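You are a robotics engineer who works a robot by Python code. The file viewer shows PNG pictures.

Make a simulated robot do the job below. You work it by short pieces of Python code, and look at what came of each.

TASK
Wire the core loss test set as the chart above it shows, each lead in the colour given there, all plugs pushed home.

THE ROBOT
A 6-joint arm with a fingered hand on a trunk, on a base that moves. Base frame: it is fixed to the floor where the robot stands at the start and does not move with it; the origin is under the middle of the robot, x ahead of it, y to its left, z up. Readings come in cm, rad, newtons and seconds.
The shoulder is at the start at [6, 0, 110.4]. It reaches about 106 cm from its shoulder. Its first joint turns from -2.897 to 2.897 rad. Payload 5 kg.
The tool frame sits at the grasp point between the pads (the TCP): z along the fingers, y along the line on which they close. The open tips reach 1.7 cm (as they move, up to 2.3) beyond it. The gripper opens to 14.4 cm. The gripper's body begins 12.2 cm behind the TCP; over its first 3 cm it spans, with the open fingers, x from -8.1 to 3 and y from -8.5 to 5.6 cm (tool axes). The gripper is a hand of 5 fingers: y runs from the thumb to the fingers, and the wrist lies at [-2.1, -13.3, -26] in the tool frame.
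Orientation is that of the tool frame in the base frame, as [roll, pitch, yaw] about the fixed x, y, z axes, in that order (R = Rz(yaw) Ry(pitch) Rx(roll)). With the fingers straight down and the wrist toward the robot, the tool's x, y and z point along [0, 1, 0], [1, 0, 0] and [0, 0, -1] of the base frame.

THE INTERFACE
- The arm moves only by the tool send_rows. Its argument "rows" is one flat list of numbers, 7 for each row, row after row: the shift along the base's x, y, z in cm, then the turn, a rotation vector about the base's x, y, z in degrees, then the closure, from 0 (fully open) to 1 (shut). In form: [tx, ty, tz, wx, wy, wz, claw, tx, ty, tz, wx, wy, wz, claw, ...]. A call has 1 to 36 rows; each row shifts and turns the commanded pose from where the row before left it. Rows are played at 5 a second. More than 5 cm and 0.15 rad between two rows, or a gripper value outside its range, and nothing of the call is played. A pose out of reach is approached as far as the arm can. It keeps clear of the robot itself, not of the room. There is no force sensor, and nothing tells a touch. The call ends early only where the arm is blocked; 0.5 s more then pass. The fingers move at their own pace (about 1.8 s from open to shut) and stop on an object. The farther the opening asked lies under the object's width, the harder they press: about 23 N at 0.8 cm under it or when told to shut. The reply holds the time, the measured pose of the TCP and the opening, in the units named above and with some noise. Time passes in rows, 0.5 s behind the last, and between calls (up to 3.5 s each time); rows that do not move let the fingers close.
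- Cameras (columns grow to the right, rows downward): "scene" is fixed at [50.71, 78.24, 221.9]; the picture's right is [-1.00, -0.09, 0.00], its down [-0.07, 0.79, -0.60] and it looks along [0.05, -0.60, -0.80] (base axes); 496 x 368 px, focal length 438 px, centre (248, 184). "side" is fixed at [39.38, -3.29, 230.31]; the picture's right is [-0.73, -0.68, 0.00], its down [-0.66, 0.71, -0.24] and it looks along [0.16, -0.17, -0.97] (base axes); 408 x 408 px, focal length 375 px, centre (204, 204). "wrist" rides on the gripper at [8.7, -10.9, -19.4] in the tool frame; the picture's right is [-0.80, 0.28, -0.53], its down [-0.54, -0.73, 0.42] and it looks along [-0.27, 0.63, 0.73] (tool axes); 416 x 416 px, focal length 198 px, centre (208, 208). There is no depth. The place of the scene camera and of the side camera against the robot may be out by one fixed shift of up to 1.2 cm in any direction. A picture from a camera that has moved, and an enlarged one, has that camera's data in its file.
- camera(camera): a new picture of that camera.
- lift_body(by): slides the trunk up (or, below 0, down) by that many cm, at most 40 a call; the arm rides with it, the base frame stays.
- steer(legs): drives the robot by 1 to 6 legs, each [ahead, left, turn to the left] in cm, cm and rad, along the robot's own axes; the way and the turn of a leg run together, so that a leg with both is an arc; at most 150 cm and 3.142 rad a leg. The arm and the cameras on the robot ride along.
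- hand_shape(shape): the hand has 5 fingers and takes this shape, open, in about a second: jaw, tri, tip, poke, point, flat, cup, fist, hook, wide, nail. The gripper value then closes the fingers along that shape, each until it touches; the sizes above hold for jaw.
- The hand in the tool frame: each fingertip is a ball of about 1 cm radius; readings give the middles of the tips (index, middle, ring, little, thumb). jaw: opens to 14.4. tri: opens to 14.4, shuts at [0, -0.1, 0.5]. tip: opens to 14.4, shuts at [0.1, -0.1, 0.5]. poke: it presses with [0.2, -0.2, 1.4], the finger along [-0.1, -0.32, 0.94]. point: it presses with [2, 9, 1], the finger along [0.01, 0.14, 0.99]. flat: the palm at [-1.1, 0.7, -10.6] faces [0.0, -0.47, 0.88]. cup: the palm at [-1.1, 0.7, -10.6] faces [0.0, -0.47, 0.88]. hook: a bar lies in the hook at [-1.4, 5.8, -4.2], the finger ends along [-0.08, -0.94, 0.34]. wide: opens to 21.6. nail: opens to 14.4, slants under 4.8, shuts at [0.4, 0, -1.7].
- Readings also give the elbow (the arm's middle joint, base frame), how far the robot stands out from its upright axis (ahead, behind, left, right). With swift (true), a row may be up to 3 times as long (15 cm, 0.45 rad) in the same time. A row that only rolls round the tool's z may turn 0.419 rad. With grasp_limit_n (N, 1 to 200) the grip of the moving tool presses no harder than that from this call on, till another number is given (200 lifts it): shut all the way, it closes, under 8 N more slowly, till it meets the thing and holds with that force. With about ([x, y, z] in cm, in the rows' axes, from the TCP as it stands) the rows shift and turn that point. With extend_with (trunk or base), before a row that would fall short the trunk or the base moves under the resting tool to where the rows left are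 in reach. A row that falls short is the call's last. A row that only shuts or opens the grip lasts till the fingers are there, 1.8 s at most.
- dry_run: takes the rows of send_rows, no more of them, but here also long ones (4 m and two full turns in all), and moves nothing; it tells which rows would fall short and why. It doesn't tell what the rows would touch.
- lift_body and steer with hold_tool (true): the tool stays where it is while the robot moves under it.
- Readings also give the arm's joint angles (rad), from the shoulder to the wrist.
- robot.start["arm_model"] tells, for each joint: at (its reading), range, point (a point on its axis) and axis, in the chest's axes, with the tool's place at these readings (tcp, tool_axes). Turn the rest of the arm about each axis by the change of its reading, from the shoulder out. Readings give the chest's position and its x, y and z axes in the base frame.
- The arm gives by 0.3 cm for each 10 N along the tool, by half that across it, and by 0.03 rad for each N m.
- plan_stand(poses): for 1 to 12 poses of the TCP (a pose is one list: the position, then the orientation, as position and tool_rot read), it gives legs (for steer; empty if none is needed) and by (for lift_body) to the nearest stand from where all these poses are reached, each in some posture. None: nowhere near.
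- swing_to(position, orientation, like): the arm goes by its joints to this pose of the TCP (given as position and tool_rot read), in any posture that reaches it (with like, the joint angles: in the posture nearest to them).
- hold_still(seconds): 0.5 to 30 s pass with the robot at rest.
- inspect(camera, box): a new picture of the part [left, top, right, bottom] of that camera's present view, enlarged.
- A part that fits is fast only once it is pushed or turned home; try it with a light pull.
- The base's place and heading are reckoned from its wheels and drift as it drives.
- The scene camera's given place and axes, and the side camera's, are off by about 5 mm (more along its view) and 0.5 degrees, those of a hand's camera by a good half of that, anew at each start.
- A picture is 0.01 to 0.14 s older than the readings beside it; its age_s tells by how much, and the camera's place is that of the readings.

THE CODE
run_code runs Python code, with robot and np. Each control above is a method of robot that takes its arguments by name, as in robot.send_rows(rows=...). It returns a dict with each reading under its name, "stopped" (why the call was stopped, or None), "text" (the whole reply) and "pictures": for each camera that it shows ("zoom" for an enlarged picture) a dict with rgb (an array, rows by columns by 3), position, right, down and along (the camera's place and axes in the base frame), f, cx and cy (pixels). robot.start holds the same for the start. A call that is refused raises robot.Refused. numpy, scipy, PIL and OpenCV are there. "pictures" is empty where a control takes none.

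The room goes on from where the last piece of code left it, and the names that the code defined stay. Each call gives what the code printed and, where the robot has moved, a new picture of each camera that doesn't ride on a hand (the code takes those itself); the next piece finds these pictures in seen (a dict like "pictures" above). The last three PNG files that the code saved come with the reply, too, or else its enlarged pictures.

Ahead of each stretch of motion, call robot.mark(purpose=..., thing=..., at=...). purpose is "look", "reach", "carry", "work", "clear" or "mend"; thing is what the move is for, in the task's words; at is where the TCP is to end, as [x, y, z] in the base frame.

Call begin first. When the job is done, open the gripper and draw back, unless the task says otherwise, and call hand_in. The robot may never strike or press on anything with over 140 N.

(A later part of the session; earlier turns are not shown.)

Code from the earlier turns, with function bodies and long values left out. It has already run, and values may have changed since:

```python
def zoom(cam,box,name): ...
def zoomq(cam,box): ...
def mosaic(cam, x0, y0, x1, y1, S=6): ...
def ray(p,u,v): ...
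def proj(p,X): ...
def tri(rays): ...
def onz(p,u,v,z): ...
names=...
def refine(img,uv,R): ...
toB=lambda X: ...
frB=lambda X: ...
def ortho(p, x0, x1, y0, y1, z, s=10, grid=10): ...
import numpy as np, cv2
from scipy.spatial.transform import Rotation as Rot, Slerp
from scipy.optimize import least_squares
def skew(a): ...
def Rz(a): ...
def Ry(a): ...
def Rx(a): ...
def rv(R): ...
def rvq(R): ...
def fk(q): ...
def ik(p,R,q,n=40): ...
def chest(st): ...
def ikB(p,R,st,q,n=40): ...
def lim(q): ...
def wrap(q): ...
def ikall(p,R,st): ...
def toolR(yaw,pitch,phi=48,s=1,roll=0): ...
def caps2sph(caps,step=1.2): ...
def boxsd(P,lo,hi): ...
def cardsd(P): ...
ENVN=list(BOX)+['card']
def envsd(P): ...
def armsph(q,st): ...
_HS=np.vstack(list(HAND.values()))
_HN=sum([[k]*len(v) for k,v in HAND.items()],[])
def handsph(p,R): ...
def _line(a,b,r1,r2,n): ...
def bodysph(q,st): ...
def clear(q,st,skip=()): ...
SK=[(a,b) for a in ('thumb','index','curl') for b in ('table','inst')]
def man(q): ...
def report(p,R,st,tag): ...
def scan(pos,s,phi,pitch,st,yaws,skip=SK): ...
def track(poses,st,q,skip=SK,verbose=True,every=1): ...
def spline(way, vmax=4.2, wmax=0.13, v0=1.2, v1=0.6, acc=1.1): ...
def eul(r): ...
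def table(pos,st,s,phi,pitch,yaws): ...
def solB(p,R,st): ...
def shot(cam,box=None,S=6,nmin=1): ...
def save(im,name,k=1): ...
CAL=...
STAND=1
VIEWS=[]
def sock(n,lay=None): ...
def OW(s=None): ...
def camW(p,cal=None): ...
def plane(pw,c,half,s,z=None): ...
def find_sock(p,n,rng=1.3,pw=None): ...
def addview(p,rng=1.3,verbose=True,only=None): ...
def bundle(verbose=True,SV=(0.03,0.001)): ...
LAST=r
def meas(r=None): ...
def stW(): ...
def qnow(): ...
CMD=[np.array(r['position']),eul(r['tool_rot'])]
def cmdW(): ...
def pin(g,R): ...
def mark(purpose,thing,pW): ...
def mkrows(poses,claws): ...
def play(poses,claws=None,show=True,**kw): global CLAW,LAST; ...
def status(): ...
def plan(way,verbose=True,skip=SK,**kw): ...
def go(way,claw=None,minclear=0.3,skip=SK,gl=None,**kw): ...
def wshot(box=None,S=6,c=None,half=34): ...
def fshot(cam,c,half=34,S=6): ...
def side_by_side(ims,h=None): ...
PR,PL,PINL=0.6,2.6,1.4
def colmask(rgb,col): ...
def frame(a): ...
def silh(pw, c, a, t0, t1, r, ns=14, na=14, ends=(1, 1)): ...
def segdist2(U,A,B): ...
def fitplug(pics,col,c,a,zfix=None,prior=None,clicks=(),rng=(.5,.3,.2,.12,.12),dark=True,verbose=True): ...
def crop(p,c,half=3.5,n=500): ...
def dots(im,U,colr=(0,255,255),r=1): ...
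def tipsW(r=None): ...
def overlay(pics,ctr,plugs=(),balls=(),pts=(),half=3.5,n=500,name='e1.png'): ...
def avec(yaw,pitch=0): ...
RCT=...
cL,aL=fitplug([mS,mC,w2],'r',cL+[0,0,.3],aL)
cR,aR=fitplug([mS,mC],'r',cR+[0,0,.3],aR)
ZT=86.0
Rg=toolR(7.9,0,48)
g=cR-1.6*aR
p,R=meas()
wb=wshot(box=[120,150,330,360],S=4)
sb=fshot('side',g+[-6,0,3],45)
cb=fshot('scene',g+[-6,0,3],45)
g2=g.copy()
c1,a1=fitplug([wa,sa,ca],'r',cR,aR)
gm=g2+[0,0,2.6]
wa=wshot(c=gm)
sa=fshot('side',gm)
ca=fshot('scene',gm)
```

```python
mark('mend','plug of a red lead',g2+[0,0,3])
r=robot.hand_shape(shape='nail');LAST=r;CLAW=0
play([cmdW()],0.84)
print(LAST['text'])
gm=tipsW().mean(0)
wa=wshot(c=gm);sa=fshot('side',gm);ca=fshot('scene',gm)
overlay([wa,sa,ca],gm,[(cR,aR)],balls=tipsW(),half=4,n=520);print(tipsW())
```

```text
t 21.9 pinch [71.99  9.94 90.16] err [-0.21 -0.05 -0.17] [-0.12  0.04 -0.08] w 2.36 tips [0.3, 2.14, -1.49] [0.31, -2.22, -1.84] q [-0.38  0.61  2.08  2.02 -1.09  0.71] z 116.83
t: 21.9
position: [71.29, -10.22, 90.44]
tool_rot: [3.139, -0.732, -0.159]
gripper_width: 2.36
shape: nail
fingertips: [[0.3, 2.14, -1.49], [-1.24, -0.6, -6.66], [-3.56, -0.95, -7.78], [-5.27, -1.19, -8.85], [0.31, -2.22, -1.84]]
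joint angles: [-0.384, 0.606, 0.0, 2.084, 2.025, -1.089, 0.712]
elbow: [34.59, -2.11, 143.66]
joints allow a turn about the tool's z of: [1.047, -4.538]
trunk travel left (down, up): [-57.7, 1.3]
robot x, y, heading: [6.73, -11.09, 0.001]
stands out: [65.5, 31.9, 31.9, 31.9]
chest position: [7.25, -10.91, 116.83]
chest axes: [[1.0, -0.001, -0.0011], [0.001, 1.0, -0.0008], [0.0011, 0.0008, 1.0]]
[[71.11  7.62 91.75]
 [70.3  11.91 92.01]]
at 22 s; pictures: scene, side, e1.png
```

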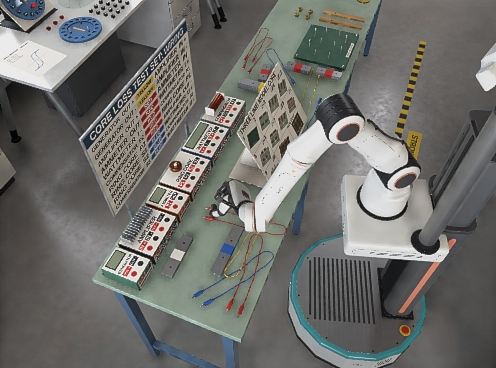

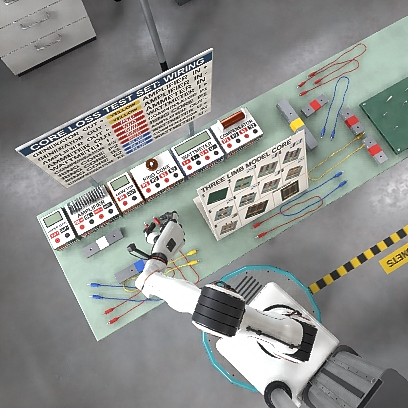

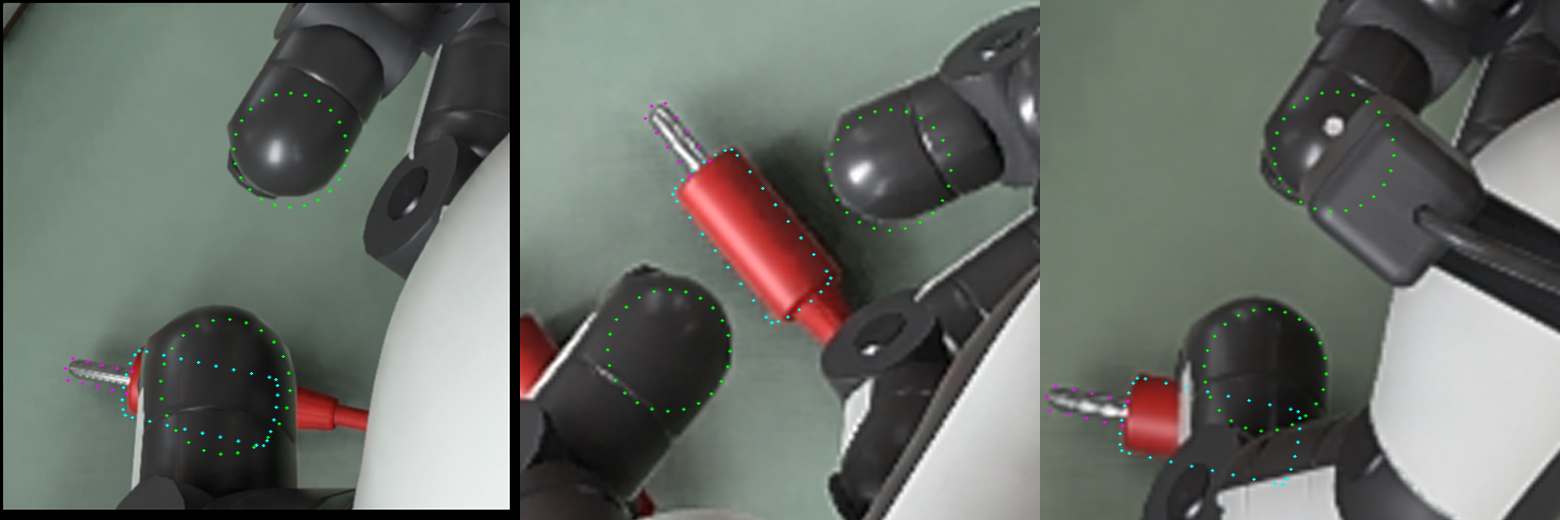

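```python
p,R=meas();ctr=p+R@np.array([-1,0,-5.])
wb=wshot(c=ctr,half=95,S=5);sb=fshot('side',ctr);cb=fshot('scene',ctr)
QQ=[crop(x,ctr,8.5,800) for x in (wb,sb,cb)]
def gridim(im,step=100):
    im=im.copy()
    for x in range(0,im.shape[1],step):
        cv2.line(im,(x,0),(x,8),(255,255,0),1);cv2.putText(im,str(x),(x+2,20),0,.4,(255,255,0),1)
    for y in range(step,im.shape[0],step):
        cv2.line(im,(0,y),(8,y),(255,255,0),1);cv2.putText(im,str(y),(10,y+4),0,.4,(255,255,0),1)
    return im
gam=lambda im:(255*(im/255.)**0.65).astype(np.uint8)
for i,q in enumerate(QQ):
    im=gam(q['rgb']);dots(im,proj(camW(q),np.array(LAST['fingertips'])@R.T+p),(0,255,0),3);save(gridim(im),'e%d.png'%(i+1))
```

```text
at 22 s; pictures: e1.png, e2.png, e3.png
```

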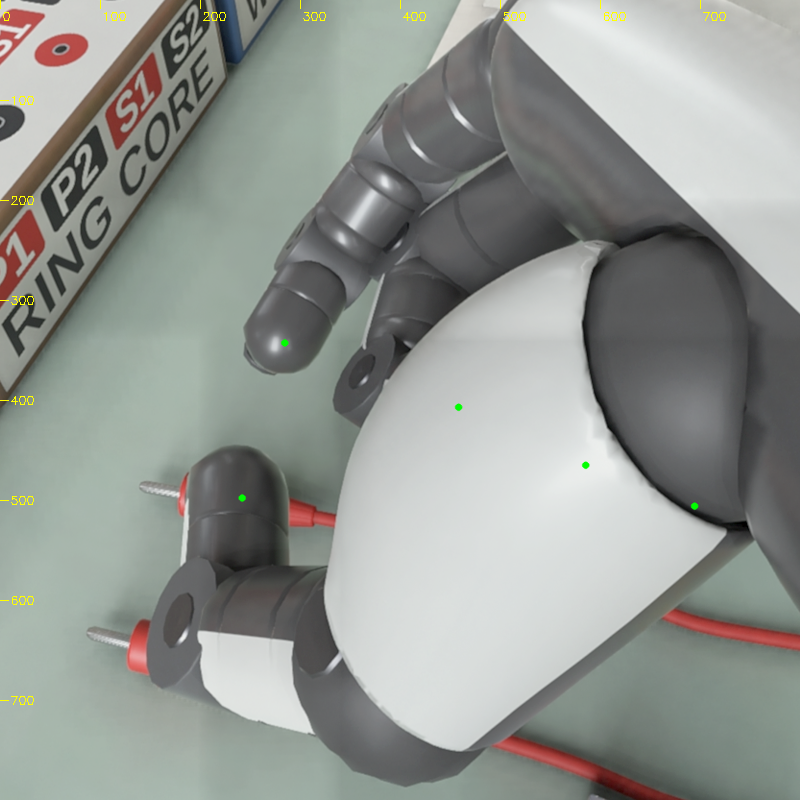

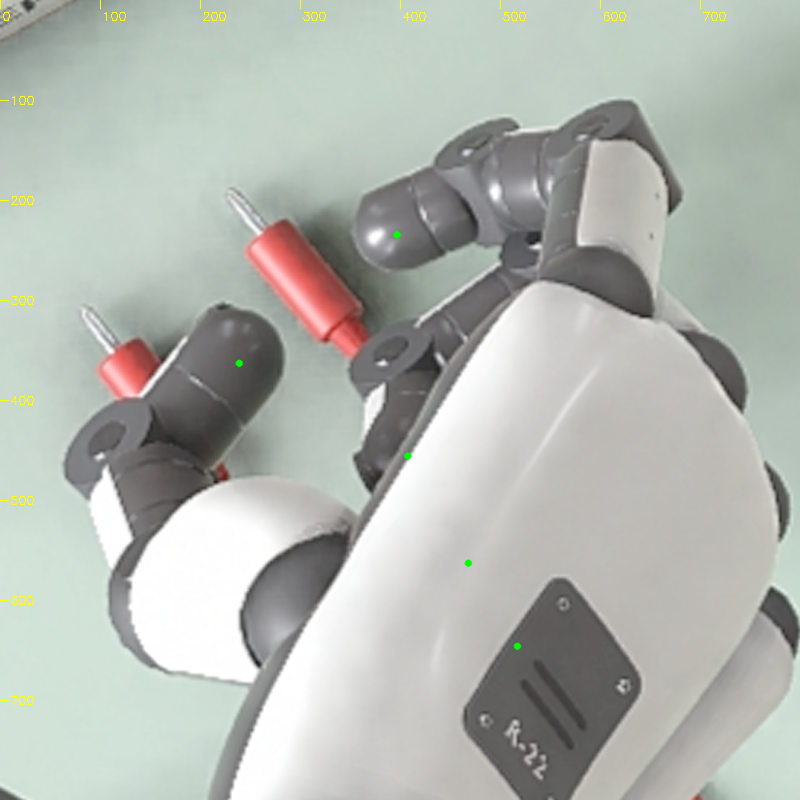

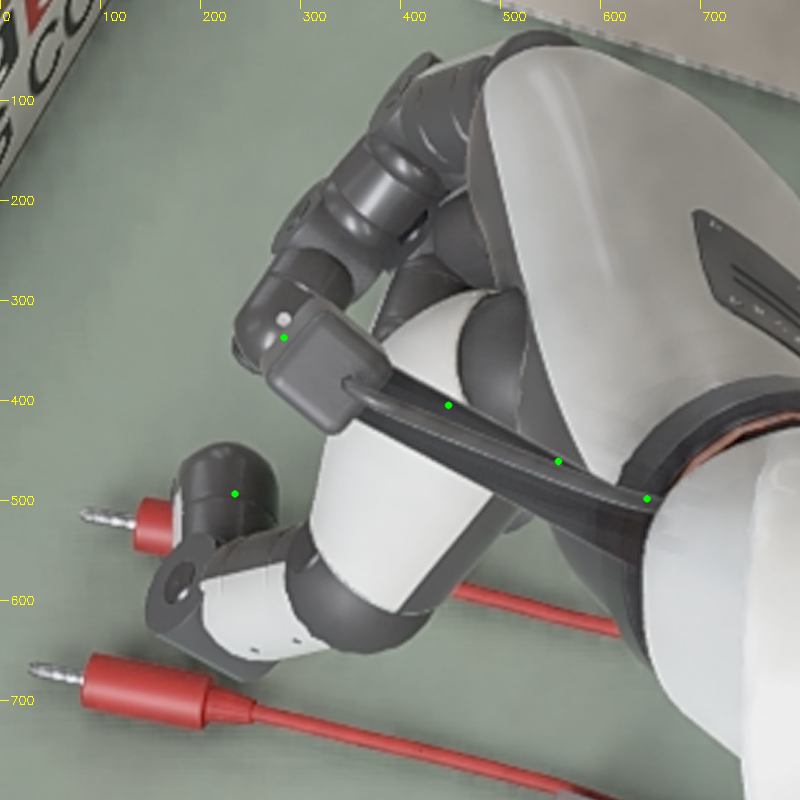

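```python
QW=[camW(q) for q in QQ]
F={'thIP':{0:(178,620),1:(107,441),2:(180,582)},'thMCP':{0:(318,643),2:(300,567)},'inDIP':{0:(295,236),1:(476,148),2:(296,218)},'inPIP':{0:(377,120),1:(592,130),2:(396,100)},
'miDIP':{0:(362,373),1:(391,352)},'miPIP':{0:(397,237),1:(530,240),2:(414,228)},'thTip':{0:(237,495),1:(233,358),2:(228,492)},'inTip':{0:(289,331),1:(399,226),2:(279,328)},
'inNailCorner':{0:(244,356),2:(233,350)},'cam':{}}
for k,o in F.items():
    if len(o)>1:
        X,e=tri([ray(QW[i],*uv) for i,uv in o.items()]);print(k,R.T@(X-p),round(e,2))
print('thumb nail corner ray');o,d=ray(QW[1],220,304)
for z in (90.9,91.2,91.5):print(z,R.T@(o+d*(z-o[2])/d[2]-p))
```

```text
thIP [ 1.21 -5.42 -2.66] 0.02
thMCP [ 0.65 -6.01 -6.52] 0.07
inDIP [ 1.28  4.57 -2.18] 0.11
inPIP [ 1.51  6.58 -5.14] 0.17
miDIP [-0.28  0.47 -4.43] 0.01
miPIP [-0.11  4.23 -4.66] 0.08
thTip [ 0.45 -2.25 -1.81] 0.04
inTip [ 0.46  2.29 -1.62] 0.14
inNailCorner [0.54 2.21 0.09] 0.01
thumb nail corner ray
90.9 [ 0.72 -1.77  0.03]
91.2 [ 0.87 -1.77 -0.24]
91.5 [ 1.02 -1.77 -0.51]
at 22 s; pictures: none, as the robot has not moved
```

```python
lib8=r'''
GP=np.array([0.36,-0.05,-1.68])
def sethand(w):
    global _HS,_HN
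    d=(w-2.36)/2
    H={'palm':caps2sph([((-.5,-7,-18),(.9,2,-10),2.6,2.0),((-2.1,-7,-18),(-2.4,2,-10.3),3,2.0),((-4,-7,-18),(-6.2,.8,-11.5),2.6,2.0)],2),
    'thumb':caps2sph([((.5,-4.5,-13),(-.1,-5.4-d*.4,-9),2.4,2.2),((-.2,-6-d*.6,-6.5),(.25,-5.42-d,-2.66),1.5,1.25),((.25,-5.42-d,-2.66),(.35,-2.22-d,-1.84),1.2,1.05)],.8),
    'index':caps2sph([((1,3.2,-9.3),(.6,6.6+d*.6,-5.1),1.4,1.2),((.6,6.6+d*.6,-5.1),(.4,4.57+d,-2.18),1.2,1.05),((.4,4.57+d,-2.18),(.35,2.17+d,-1.52),1.05,.92)],.8),
    'curl':caps2sph([((-1.3,3,-9.5),(-1.1,4.2,-4.66),1.3,1.2),((-1.1,4.2,-4.66),(-1.2,.47,-4.43),1.2,1.15),((-1.2,.47,-4.43),(-1.25,-.6,-6.66),1.1,.95),((-3.4,3.8,-5.8),(-3.55,0,-5.6),1.2,1.15),((-3.55,0,-5.6),(-3.55,-1,-7.8),1.1,.95),((-5.5,3,-7),(-5.3,-.2,-6.7),1.1,1.05),((-5.3,-.2,-6.7),(-5.25,-1.2,-8.85),1,.9)],1.2),
    'cam':caps2sph([((9.1,-11.6,-20.3),(9.2,-11.8,-20.5),2.4,2.4),((1,-9.3,-20.5),(9,-11.6,-20.3),1,1)],2)}
    _HS=np.vstack(list(H.values()));_HN=sum([[k]*len(v) for k,v in H.items()],[])
def plugsph(c,a):
    return np.array([np.r_[c+a*t,r] for t,r in ((1.2,.2),(.7,.2),(.2,.2),(-.3,.62),(-.8,.6),(-1.3,.6),(-1.8,.6),(-2.3,.62),(-2.9,.38),(-3.5,.3))])
def handgap(p,R,S):
    Hs=handsph(p,R);D=np.linalg.norm(Hs[:,None,:3]-S[None,:,:3],axis=-1)-Hs[:,3:4]-S[None,:,3];o={}
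    for k in dict.fromkeys(_HN):o[k]=round(float(D[[i for i,n in enumerate(_HN) if n==k]].min()),2)
    return o
def handenv(p,R):
    Hs=handsph(p,R);D=envsd(Hs[:,:3])-Hs[:,3:4];o={}
    for k in dict.fromkeys(_HN):
        d=D[[i for i,n in enumerate(_HN) if n==k]];o[k]=(round(float(d.min()),2),ENVN[d.min(0).argmin()])
    return o
def wshot(box=None,S=6,c=None,half=34):
    p=robot.camera(camera='wrist')['pictures']['wrist'];p['cam']='wrist';p['stand']=STAND
    if c is not None:u,v=proj(camW(p),c);box=[u-half,v-half,u+half,v+half]
    if S>1:p=shot('wrist',box,S)
    p['stand']=STAND;p['read']=LAST;p['cmd']=(CMD[0].copy(),CMD[1].copy());return p
'''
open('lib8.py','w').write(lib8);exec(lib8)
cR,aR=fitplug([wa,sa,ca],'r',cR,aR,zfix=86.6)
wf=wshot(box=[0,90,250,330],S=3);addview(wf)
Rc=np.stack([wf['right'],wf['down'],wf['along']],1)
print('cam in cmd tool',CMD[1].T@(wf['position']-CMD[0]),np.degrees(rv(CMD[1].T@Rc@RCT.T)))
sethand(2.2)
for phi in (50,54,58):
  for roll in (0,-3,-6,-9):
    Rg=toolR(8.6,0,phi,1,roll);g=cL-1.6*aL;g[2]=ZT+1.3+.03*abs(roll);P=pin(g,Rg)
    print(phi,roll,handgap(*P,plugsph(cR,aR))['index'],handenv(*P),(Rg@np.array([[.3,2.14,-1.49],[.31,-2.22,-1.84]]).T)[2]+P[0][2]-ZT)
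```

```text
plug c [73.73 10.16 86.61] yaw 10.5 pitch 0.1 n [7, 43, 15] inl 73 / 73 sd [0.01 0.02 0.02] [0.79 0.57]
wrist  AO-(0.09,0.00 r0.96) MI(0.08,-0.04 r0.95) MO(0.07,-0.06 r0.95) RP1(0.04,-0.10 r0.95) RP2(0.03,-0.12 r0.94) RS1(0.01,-0.14 r0.94) RS2(0.00,-0.16 r0.94) WI+(-0.02,-0.19 r0.94) WI-(-0.03,-0.21 r0.94) WU+(-0.05,-0.23 r0.94) WU-(-0.06,-0.24 r0.93) CP1(-0.08,-0.26 r0.93) CP2(-0.10,-0.27 r0.93) CS1(-0.10,-0.29 r0.93)
cam in cmd tool [  8.45 -10.93 -19.5 ] [-0.16  0.01  0.12]
50 0 -0.6 {'palm': (1.63, 'bl'), 'thumb': (0.37, 'table'), 'index': (0.25, 'table'), 'curl': (0.26, 'bl'), 'cam': (13.58, 'bl')} [1.12 1.39]
50 -3 -0.31 {'palm': (1.66, 'bl'), 'thumb': (0.35, 'table'), 'index': (0.45, 'table'), 'curl': (0.29, 'bl'), 'cam': (13.16, 'bl')} [1.32 1.37]
50 -6 -0.02 {'palm': (1.68, 'bl'), 'thumb': (0.33, 'table'), 'index': (0.66, 'table'), 'curl': (0.32, 'bl'), 'cam': (12.71, 'bl')} [1.53 1.34]
50 -9 0.28 {'palm': (1.71, 'bl'), 'thumb': (0.16, 'table'), 'index': (0.86, 'table'), 'curl': (0.35, 'bl'), 'cam': (12.22, 'bl')} [1.73 1.32]
54 0 -0.59 {'palm': (2.3, 'bl'), 'thumb': (0.37, 'table'), 'index': (0.24, 'table'), 'curl': (0.74, 'bl'), 'cam': (14.35, 'bl')} [1.11 1.4 ]
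54 -3 -0.3 {'palm': (2.32, 'bl'), 'thumb': (0.35, 'table'), 'index': (0.45, 'table'), 'curl': (0.76, 'bl'), 'cam': (13.94, 'bl')} [1.32 1.38]
54 -6 -0.0 {'palm': (2.35, 'bl'), 'thumb': (0.33, 'table'), 'index': (0.65, 'table'), 'curl': (0.77, 'bl'), 'cam': (13.48, 'bl')} [1.52 1.35]
54 -9 0.29 {'palm': (2.38, 'bl'), 'thumb': (0.21, 'table'), 'index': (0.85, 'table'), 'curl': (0.79, 'bl'), 'cam': (12.98, 'bl')} [1.73 1.33]
58 0 -0.58 {'palm': (2.97, 'bl'), 'thumb': (0.38, 'table'), 'index': (0.24, 'table'), 'curl': (1.01, 'bl'), 'cam': (15.05, 'bl')} [1.11 1.41]
58 -3 -0.29 {'palm': (3.0, 'bl'), 'thumb': (0.36, 'table'), 'index': (0.44, 'table'), 'curl': (1.03, 'bl'), 'cam': (14.63, 'bl')} [1.31 1.39]
58 -6 0.01 {'palm': (3.04, 'bl'), 'thumb': (0.34, 'table'), 'index': (0.64, 'table'), 'curl': (1.05, 'bl'), 'cam': (14.17, 'bl')} [1.52 1.36]
58 -9 0.3 {'palm': (3.07, 'bl'), 'thumb': (0.26, 'table'), 'index': (0.85, 'table'), 'curl': (1.08, 'bl'), 'cam': (13.67, 'bl')} [1.72 1.34]
at 22 s; pictures: 285_zoom.png, 286_zoom.png, 287_zoom.png
```

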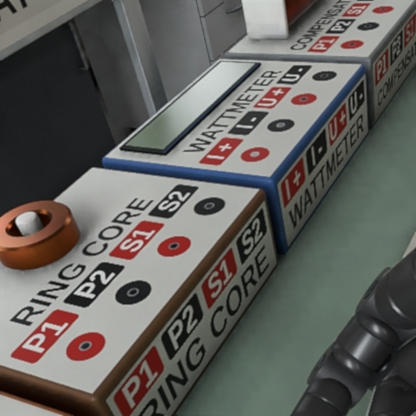

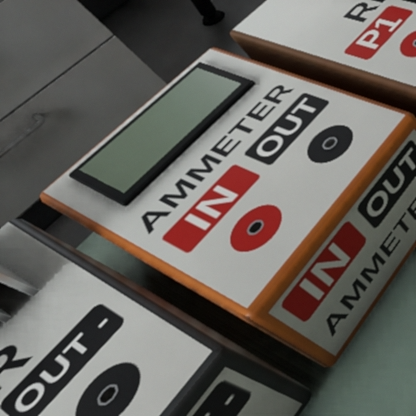

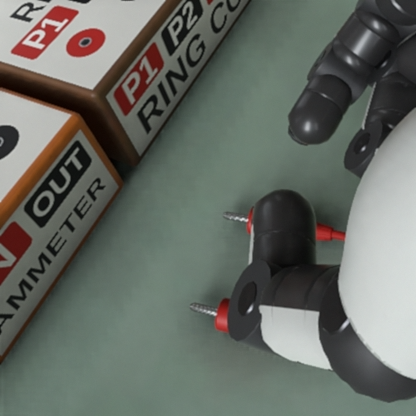

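```python
Rg=toolR(8.6,0,54,1,-4);g=cL-1.6*aL;g[2]=ZT+1.27
mark('reach','plug of a red lead',g)
go([pin(g+[0,-.3,2.6],Rg),pin(g+[0,0,1.2],Rg),pin(g,Rg)],claw=0.855,vmax=1.5,v1=0.25,minclear=0.1)
print(tipsW(),LAST['fingertips'])
wa=wshot(c=g);sa=fshot('side',g);ca=fshot('scene',g)
overlay([wa,sa,ca],g,[(cL,aL),(cR,aR)],balls=tipsW(),half=4.5)
play([pin(g,Rg)],1.0,grasp_limit_n=5)
wa=wshot(c=g);sa=fshot('side',g);ca=fshot('scene',g)
overlay([wa,sa,ca],g,[(cL,aL),(cR,aR)],balls=tipsW(),half=4.5,name='e2.png');print(tipsW())
```

```text
n 6 lim 0.54 clear (np.float64(0.7), 'curl', 'bl', 5)
t 23.6 pinch [71.2  14.02 87.49] err [-0.24 -0.06  0.22] [-0.42 -0.11  0.28] w 2.18 tips [0.43, 2.09, -1.59] [0.36, -2.18, -1.8] q [-0.45  0.78  1.89  2.19 -1.17  0.56] z 116.84
[[71.64 11.92 87.63]
 [70.8  16.11 87.42]] [[0.43, 2.09, -1.59], [-1.22, -0.42, -6.77], [-3.56, -0.95, -7.78], [-5.27, -1.19, -8.85], [0.36, -2.18, -1.8]]
t 25.3 pinch [71.2  13.99 87.54] err [-0.24 -0.09  0.27] [-0.44 -0.    0.34] w 0.55 tips [0.49, 1.18, -1.68] [0.38, -1.45, -1.78] q [-0.45  0.77  1.89  2.19 -1.17  0.56] z 116.83
[[71.5  12.8  87.71]
 [70.94 15.37 87.53]]
at 25 s; pictures: scene, side, e1.png, e2.png
```

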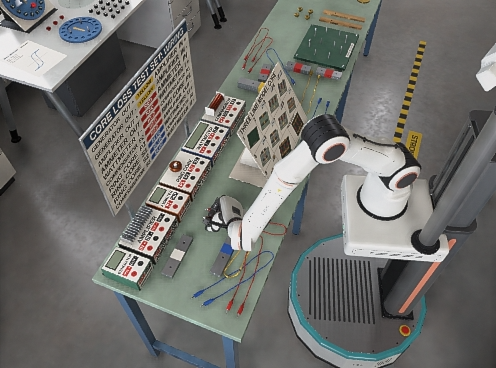

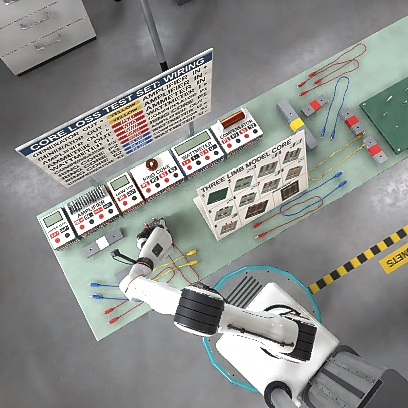

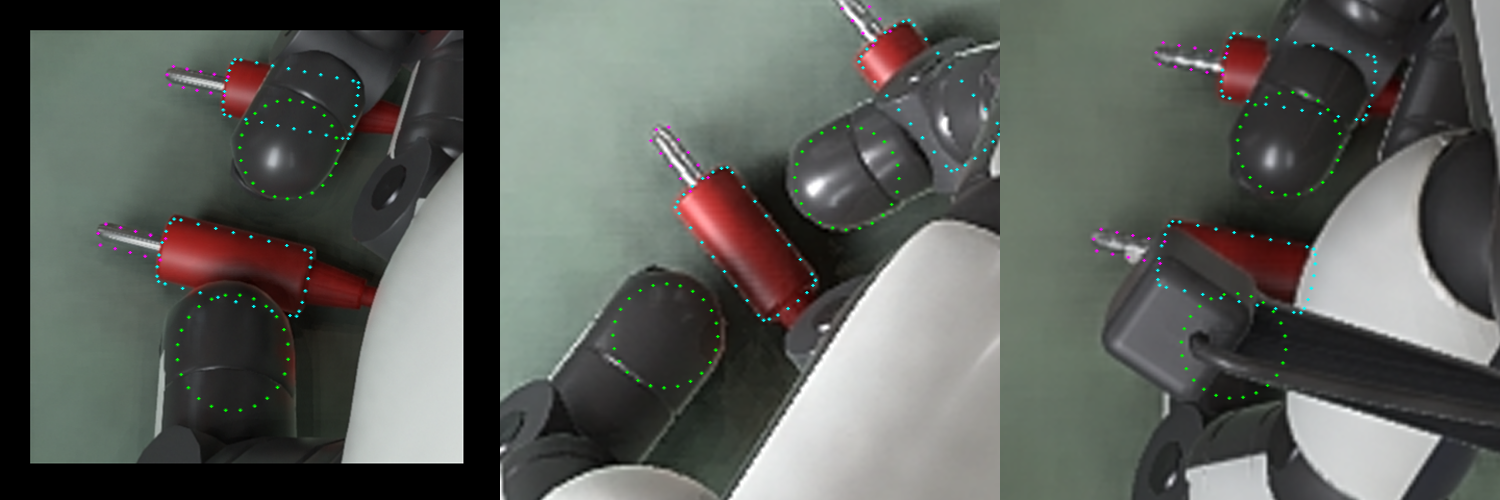

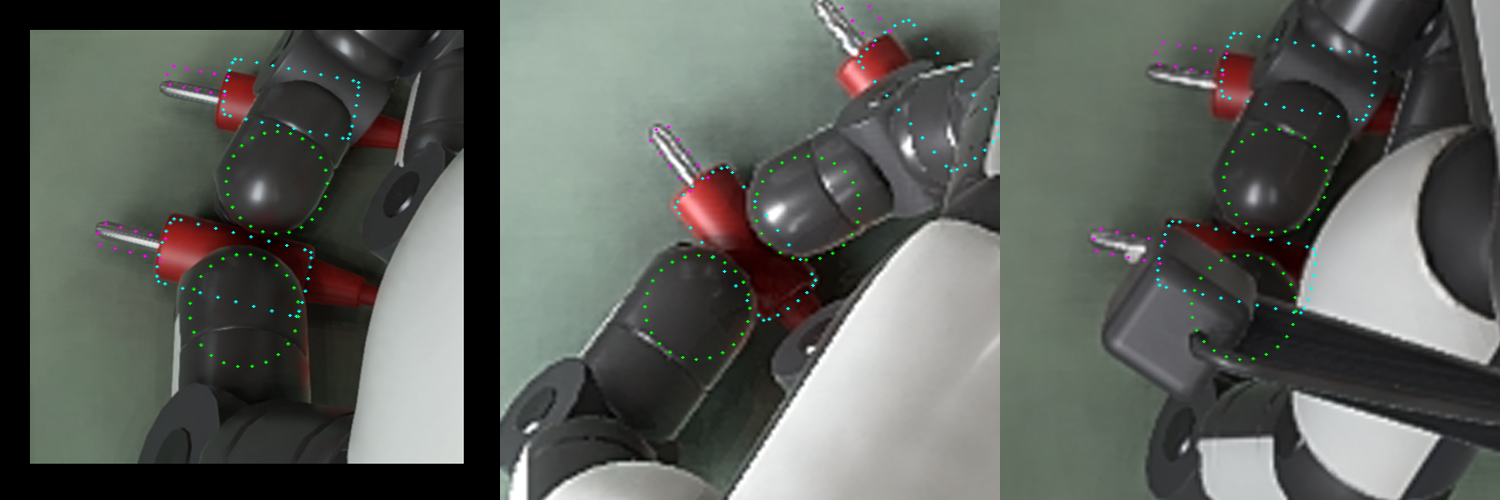

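```python
mark('carry','plug of a red lead',g+[0,0,3])
play([pin(g+[0,0,z],Rg) for z in (.5,1.2,2.0,2.8)])
gm=g+[0,0,2.2]
wa=wshot(c=gm);sa=fshot('side',gm);ca=fshot('scene',gm)
overlay([wa,sa,ca],gm,[(cL+[0,0,2.6],aL)],balls=tipsW());print(tipsW())
```

```text
t 26.5 pinch [71.39 13.84 89.98] err [-0.06 -0.22 -0.09] [0.01 0.09 0.22] w 0.49 tips [0.49, 1.38, -1.5] [0.38, -1.45, -1.78] q [-0.44  0.71  1.91  2.22 -1.17  0.52] z 116.82
[[71.82 12.46 90.01]
 [71.14 15.22 89.98]]
at 27 s; pictures: scene, side, e1.png
```

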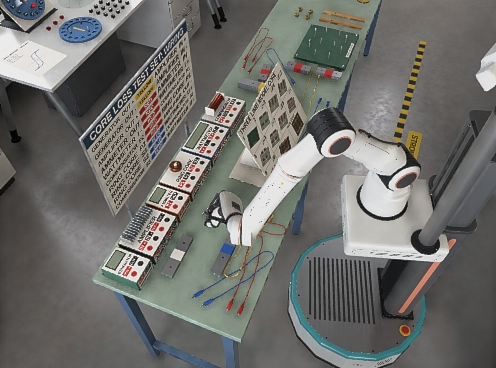

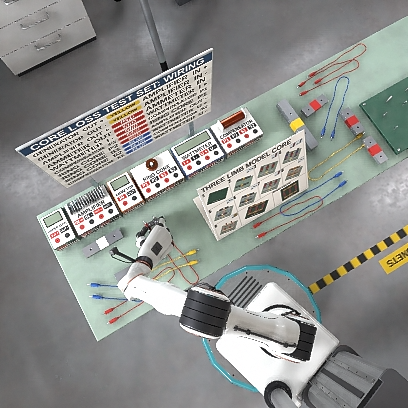

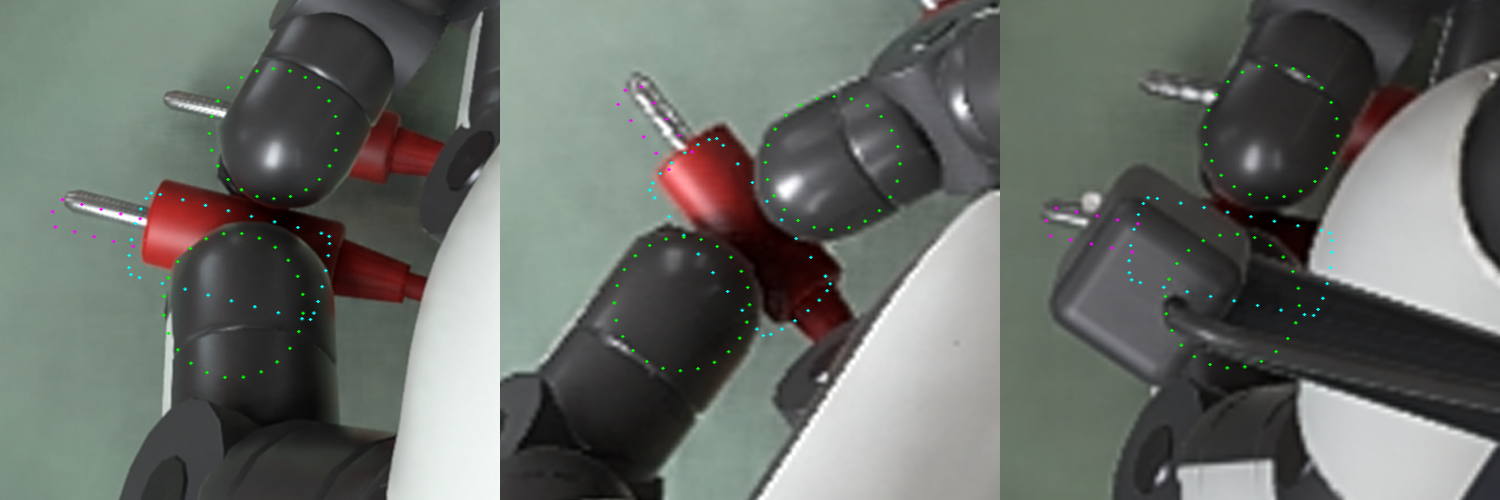

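```python
lib9=r'''
SVP,SVR=0.08,0.002
def fixview(p,others=(),rng=.7,verbose=True,keep=False,only=None):
    p.setdefault('obs',{});pw=camW(p)
    for n in (only or names):
        if n in FULL:continue
        f=find_sock(p,n,rng,pw)
        if f is not None:p['obs'][n]=f['uv']
    if p['obs']:
        X=np.array([sock(n) for n in p['obs']]);U=np.array(list(p['obs'].values()))
        def res(d):return np.r_[((proj(camW(dict(p,dv=d)),X)-U)/(0.0006*p['f'])).ravel(),d[:3]/SVP,d[3:]/SVR]
        f=least_squares(res,np.zeros(6),loss='soft_l1',f_scale=2,x_scale=[.1]*3+[.002]*3);p['dv']=f.x
        for o in others:o['dv']=f.x
        if verbose:print('sockets',len(X),'dv',f.x[:3],np.degrees(f.x[3:]),'rms %.1f'%np.sqrt((f.fun[:-6]**2).mean()))
        if keep:VIEWS.append(p)
    elif verbose:print('no sockets seen')
FULL={}
def look(c,S=2,keep=True,fixed=('side','scene'),socks=True):
    w=wshot(c=c)
    if socks:
        pw=camW(w);X=np.array([sock(n) for n in names if n not in FULL]);U=proj(pw,X);U=(U+.5-[pw['cx'],pw['cy']])/w['S']+208
        ok=((X-pw['position'])@pw['along']>5)&(U>5).all(1)&(U<411).all(1)
        if ok.any():
            U=U[ok];wf=wshot(box=[*(U.min(0)-14).clip(0,416),*(U.max(0)+14).clip(0,416)],S=S+1 if np.ptp(U,axis=0).max()<230 else S);fixview(wf,[w],keep=keep);w['full']=wf
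    return [w]+[fshot(k,c) for k in fixed]
def camtool(p):
    # plug-independent tool pose as the (corrected) hand camera gives it
    pw=camW(p);Rc=np.stack([pw['right'],pw['down'],pw['along']],1);R=Rc@MR.T;return pw['position']-R@MP,R
MR=RCT@Rot.from_rotvec(CAL['wrist'][3:]).as_matrix();MP=np.array([8.55,-10.88,-19.48])+RCT@CAL['wrist'][:3]
def inhand(p,c,a):
    t,R=camtool(p);return R.T@(c-t),R.T@a
def showin(p,c,a):
    ct,at=inhand(p,c,a);k=(GP-ct)@at;off=ct+k*at-GP
    print('in hand: front',ct,'phi %.1f side %.1f'%(np.degrees(np.arctan2(at[0],at[2])),np.degrees(np.arcsin(at[1]))),'grip at %.2f'%k,'offset',off);return ct,at
'''
open('lib9.py','w').write(lib9);exec(lib9)
L=look(gm);c1,a1=fitplug(L[:2],'r',cL+[0,-.1,2.6],aL);showin(L[0],c1,a1)
i1=overlay(L[:2],gm,[(c1,a1)],name=None,n=400)
play([cmdW()]*2,1.0,grasp_limit_n=14)
L=look(gm);c2,a2=fitplug(L[:2],'r',c1,a1);showin(L[0],c2,a2)
save(np.hstack([i1,overlay(L[:2],gm,[(c2,a2)],name=None,n=400)]),'e1.png')
```

```text
sockets 15 dv [0.16 0.08 0.01] [ 0.02 -0.07  0.07] rms 0.1
plug c [73.16 14.14 89.12] yaw 9.1 pitch 0.9 n [26, 23] inl 52 / 55 sd [0.01 0.02 0.04] [0.94 1.88]
in hand: front [ 1.29 -0.03 -0.02] phi 53.3 side -0.4 grip at -1.74 offset [-0.47  0.03  0.62]
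t 27.5 pinch [71.43 13.84 89.97] err [-0.02 -0.23 -0.1 ] [-0.13  0.06  0.17] w 0.42 tips [0.44, 1.21, -1.45] [0.38, -1.45, -1.78] q [-0.44  0.71  1.91  2.21 -1.17  0.52] z 116.83
sockets 15 dv [0.17 0.08 0.  ] [ 0.02 -0.07  0.07] rms 0.1
plug c [73.2  14.15 89.14] yaw 8.6 pitch -0.6 n [25, 25] inl 54 / 56 sd [0.01 0.02 0.04] [0.82 1.66]
in hand: front [ 1.34 -0.03 -0.03] phi 54.7 side 0.2 grip at -1.75 offset [-0.45  0.01  0.64]
at 27 s; pictures: scene, side, e1.png
```

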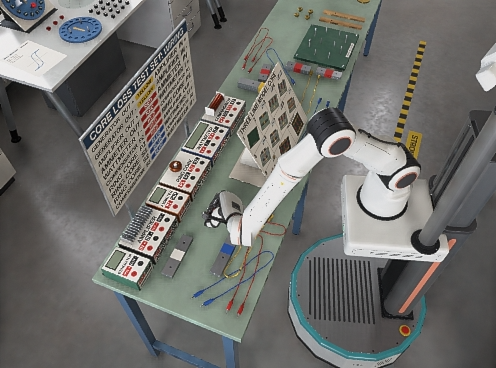

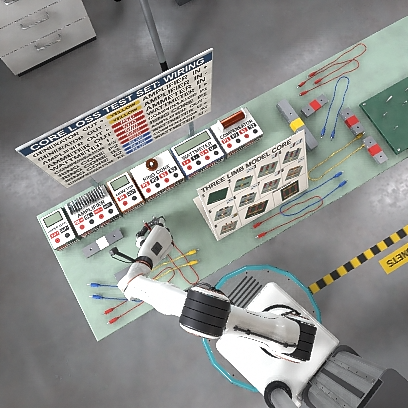

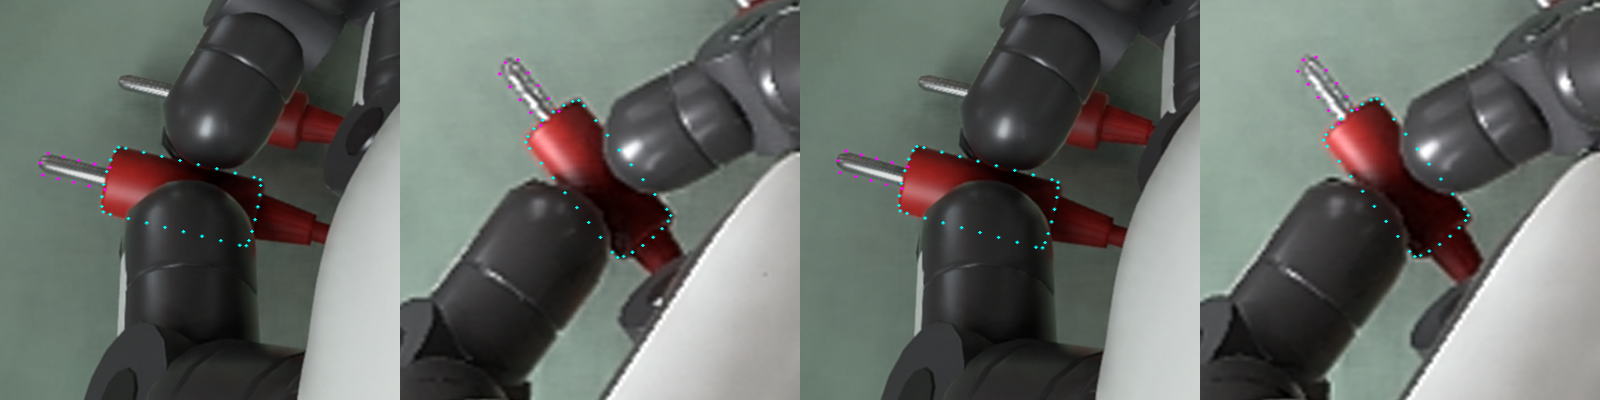

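```python
lib10=r'''
HELD={}
def hold(ct,at,s=1):
    at=at/np.linalg.norm(at);y=-s*np.array([0,1.,0]);y=y-(y@at)*at;y/=np.linalg.norm(y)
    HELD.update(ct=np.array(ct),at=at,s=s,F=np.stack([at,y,np.cross(at,y)],1))
def pp(front,yaw,pitch,roll=0):
    R=Rz(np.radians(yaw))@Ry(np.radians(pitch))@Rx(np.radians(roll))@HELD['F'].T
    return np.asarray(front,float)-R@HELD['ct'],R
DOWN=np.array([0,0,-1.])
def nbsph(skip=None,extra=()):
    L=[plugsph(sock(n),DOWN)[3:] for n in list(FULL)+list(extra) if n!=skip]
    return np.vstack(L) if L else np.array([[0,0,0,.1]])
def scanins(n,yaws,st=None,extra=(),w=1.5):
    st=st or stW();sethand(w);q=None
    for yaw in yaws:
        p,R=pp(sock(n),yaw,90);ok=False
        if q is not None:q,ok=ikB(p,R,st,q,20)
        if not ok or q[4]>0 or lim(q)<0:q=solB(p,R,st)
        if q is None:print(yaw,'no ik');continue
        c=clear(q,st,SK);S,N,_,_=bodysph(q,st);ca=(envsd(S[:,:3])-S[:,3:4]).min();g=handgap(p,R,nbsph(n,extra));k=min(g,key=g.get)
        print(yaw,'lim %.2f man %.0f clear %.1f %s-%s arm %.1f nb %.1f %s'%(lim(q),man(q),*c,ca,g[k],k))
'''
open('lib10.py','w').write(lib10);exec(lib10)
ct,at=inhand(L[0],c2,a2);hold(ct,np.array([np.sin(np.radians(54.3)),0,np.cos(np.radians(54.3))]))
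print(np.abs(pp([0,0,0],20,30)[1]-toolR(20,30,54.3)).max())
scanins('MO',range(70,190,10),extra=['MI','RP1'])
```

```text
0.0
70 lim 0.14 man 4 clear 2.5 palm-fins arm 10.3 nb 1.1 curl
80 lim 0.35 man 8 clear 2.8 index-fins arm 10.6 nb 0.8 curl
90 lim 0.55 man 9 clear 2.8 index-fins arm 11.4 nb 0.7 curl
100 lim 0.76 man 10 clear 2.8 index-fins arm 12.5 nb 0.7 curl
110 lim 0.98 man 10 clear 2.5 index-fins arm 13.5 nb 0.5 curl
120 lim 0.84 man 9 clear 2.5 index-fins arm 14.5 nb 0.3 curl
130 lim 0.72 man 8 clear 3.1 index-fins arm 15.2 nb -0.0 curl
140 lim 0.63 man 7 clear 4.1 index-fins arm 15.4 nb -0.3 curl
150 lim 0.57 man 8 clear 5.0 palm-inst arm 13.7 nb -0.7 index
160 lim 0.54 man 8 clear 5.4 palm-inst arm 9.8 nb -1.2 index
170 lim 0.55 man 7 clear 5.8 fore-card arm 5.8 nb -1.1 index
180 lim 0.59 man 8 clear 1.9 fore-card arm 1.9 nb -0.5 index
at 27 s; pictures: none, as the robot has not moved
```

```python
def plugclear(poses):
    m=99
    for p,R in poses:
        S=plugsph(p+R@HELD['ct'],R@HELD['at']);m=min(m,(envsd(S[:,:3])-S[:,3:4]).min())
    return round(float(m),2)
so=sock('MO');YAW=105
way=[pp([74.5,14,93.5],25,18),pp([80.5,13.3,96],78,65),pp(so+[0,0,2.1],YAW,90)]
poses,info=plan(way);print(plugclear(poses))
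mark('carry','red lead to AMMETER OUT',way[-1][0])
go(way)
ce=so+[0,0,2.1];L=look(ce)
t,R=camtool(L[0]);cp,ap=t+R@HELD['ct'],R@HELD['at'];print('pred',cp-so,ap)
c1,a1=fitplug(L,'r',cp,ap);showin(L[0],c1,a1);print('tip-socket',c1+PINL*a1-so)
overlay(L,ce,[(c1,a1)],pts=[so])
save(wshot(S=2)['rgb'],'e2.png')
```

```text
{'n': 22, 'lim': np.float64(0.26), 'man': np.float64(9.7), 'jump': np.float64(0.24), 'clear': (np.float64(3.6), 'curl', 'bl', 0), 'q': array([-0.34,  0.83,  1.51,  2.01, -1.15, -1.79])}
0.68
n 22 lim 0.26 clear (np.float64(3.6), 'curl', 'bl', 0)
t 32.5 pinch [83.13 13.73 95.76] err [ 0.02 -0.04 -0.14] [ 0.29 -0.05  0.03] w 0.38 tips [0.44, 1.21, -1.45] [0.35, -1.55, -1.8] q [-0.33  0.82  1.52  2.   -1.14 -1.78] z 116.75
sockets 9 dv [ 0.21 -0.01  0.12] [ 0.03 -0.11  0.1 ] rms 0.2
pred [ 0.09 -0.1   2.02] [ 0.  0. -1.]
plug c [83.31 13.16 94.05] yaw 137.3 pitch 67.9 n [20, 15, 0] inl 33 / 41 sd [0.05 0.04 0.04] [2.27 2.57]
in hand: front [ 1.49 -0.09 -0.23] phi 73.1 side -11.9 grip at -1.48 offset [-0.25  0.27  1.03]
tip-socket [-0.41  0.49  0.72]
at 33 s; pictures: scene, side, e1.png, e2.png
```

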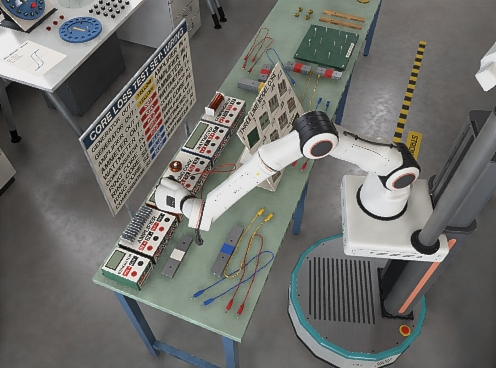

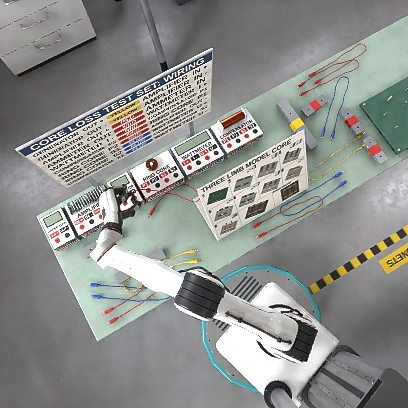

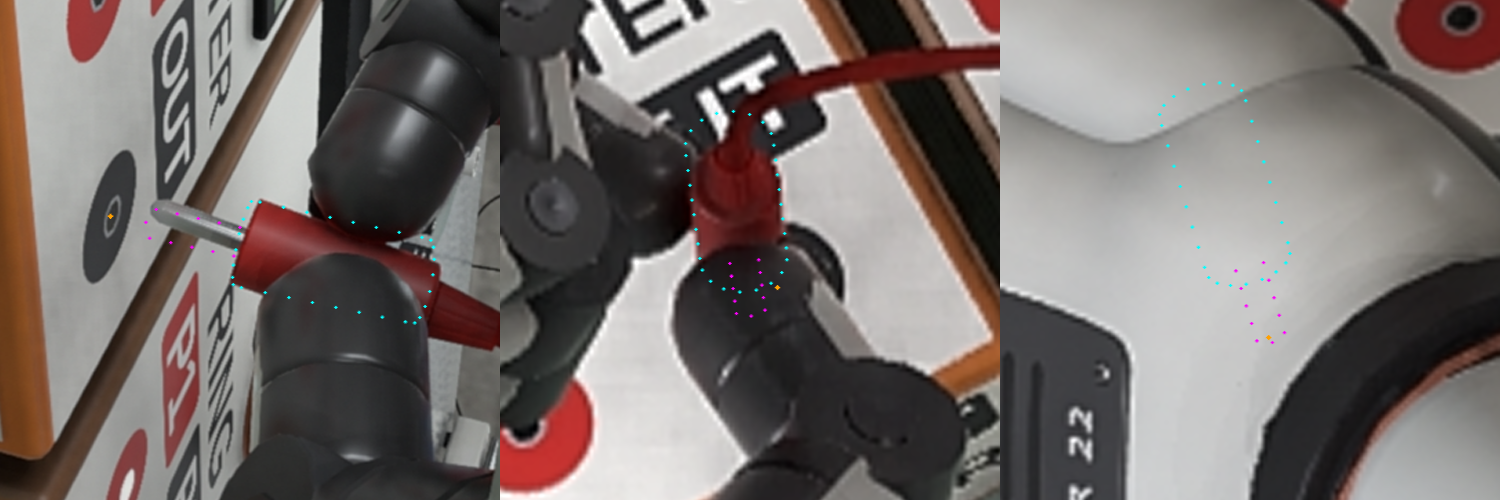

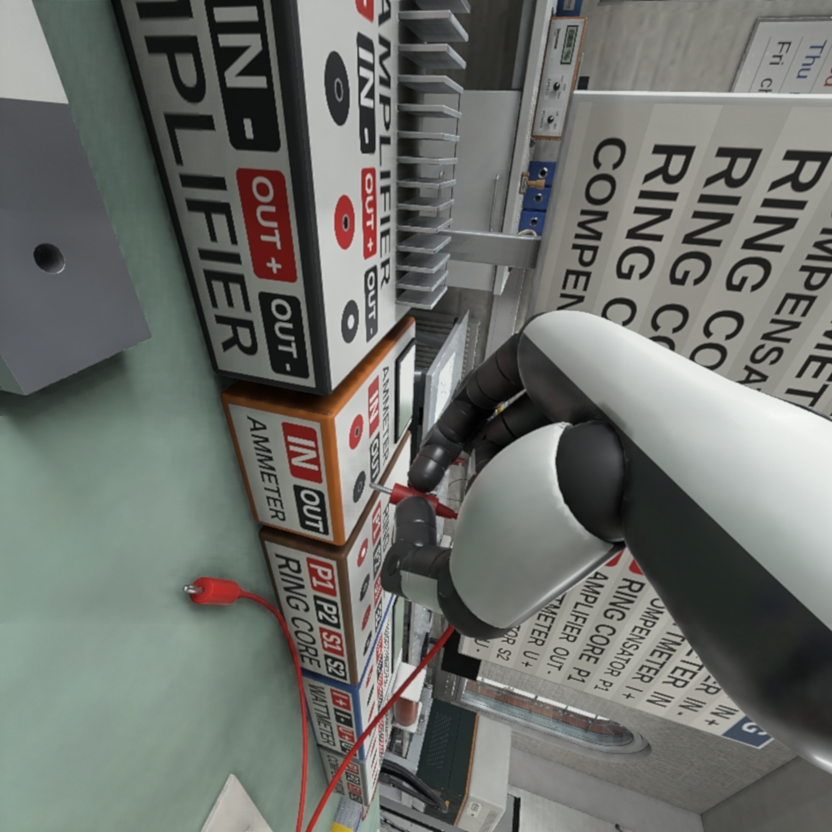

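```python
s_=shot('side',[85,140,255,300],S=5);c_=shot('scene',[130,130,290,290],S=5)
save(side_by_side([s_['rgb'],c_['rgb']]),'e2.png')
t,R=camtool(L[0]);yv=R[:,1]
for ph in (54,64,74,84):
    a0=R@np.array([np.sin(np.radians(ph)),0,np.cos(np.radians(ph))])
    c1,a1=fitplug(L[:1],'r',cp,a0,prior=lambda c,a:np.array([(yv@a)/.03,(yv@(c-t)+.03)/.05]));showin(L[0],c1,a1)
overlay(L[:2],ce,[(c1,a1)],pts=[so],n=600)
```

```text
plug c [83.38 13.08 94.14] yaw -67.3 pitch 87.5 n [22] inl 26 / 30 sd [0.07 0.08 0.03] [2.69 2.28]
in hand: front [ 1.36 -0.04 -0.21] phi 51.6 side 0.0 grip at -1.70 offset [-0.33  0.01  0.42]
plug c [83.06 13.49 94.16] yaw 111.6 pitch 72.5 n [23] inl 28 / 31 sd [0.11 0.12 0.04] [2.98 2.83]
in hand: front [ 1.62 -0.24 -0.6 ] phi 71.6 side -2.3 grip at -1.54 offset [-0.2  -0.13  0.59]
plug c [83.07 13.47 94.15] yaw 111.9 pitch 72.5 n [24] inl 28 / 32 sd [0.12 0.12 0.04] [3.02 2.87]
in hand: front [ 1.62 -0.23 -0.58] phi 71.6 side -2.3 grip at -1.54 offset [-0.21 -0.12  0.61]
plug c [83.07 13.47 94.15] yaw 111.9 pitch 72.3 n [23] inl 28 / 31 sd [0.12 0.12 0.04] [3.04 2.89]
in hand: front [ 1.61 -0.23 -0.58] phi 71.7 side -2.4 grip at -1.54 offset [-0.21 -0.12  0.61]
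at 33 s; pictures: e2.png, e1.png
```

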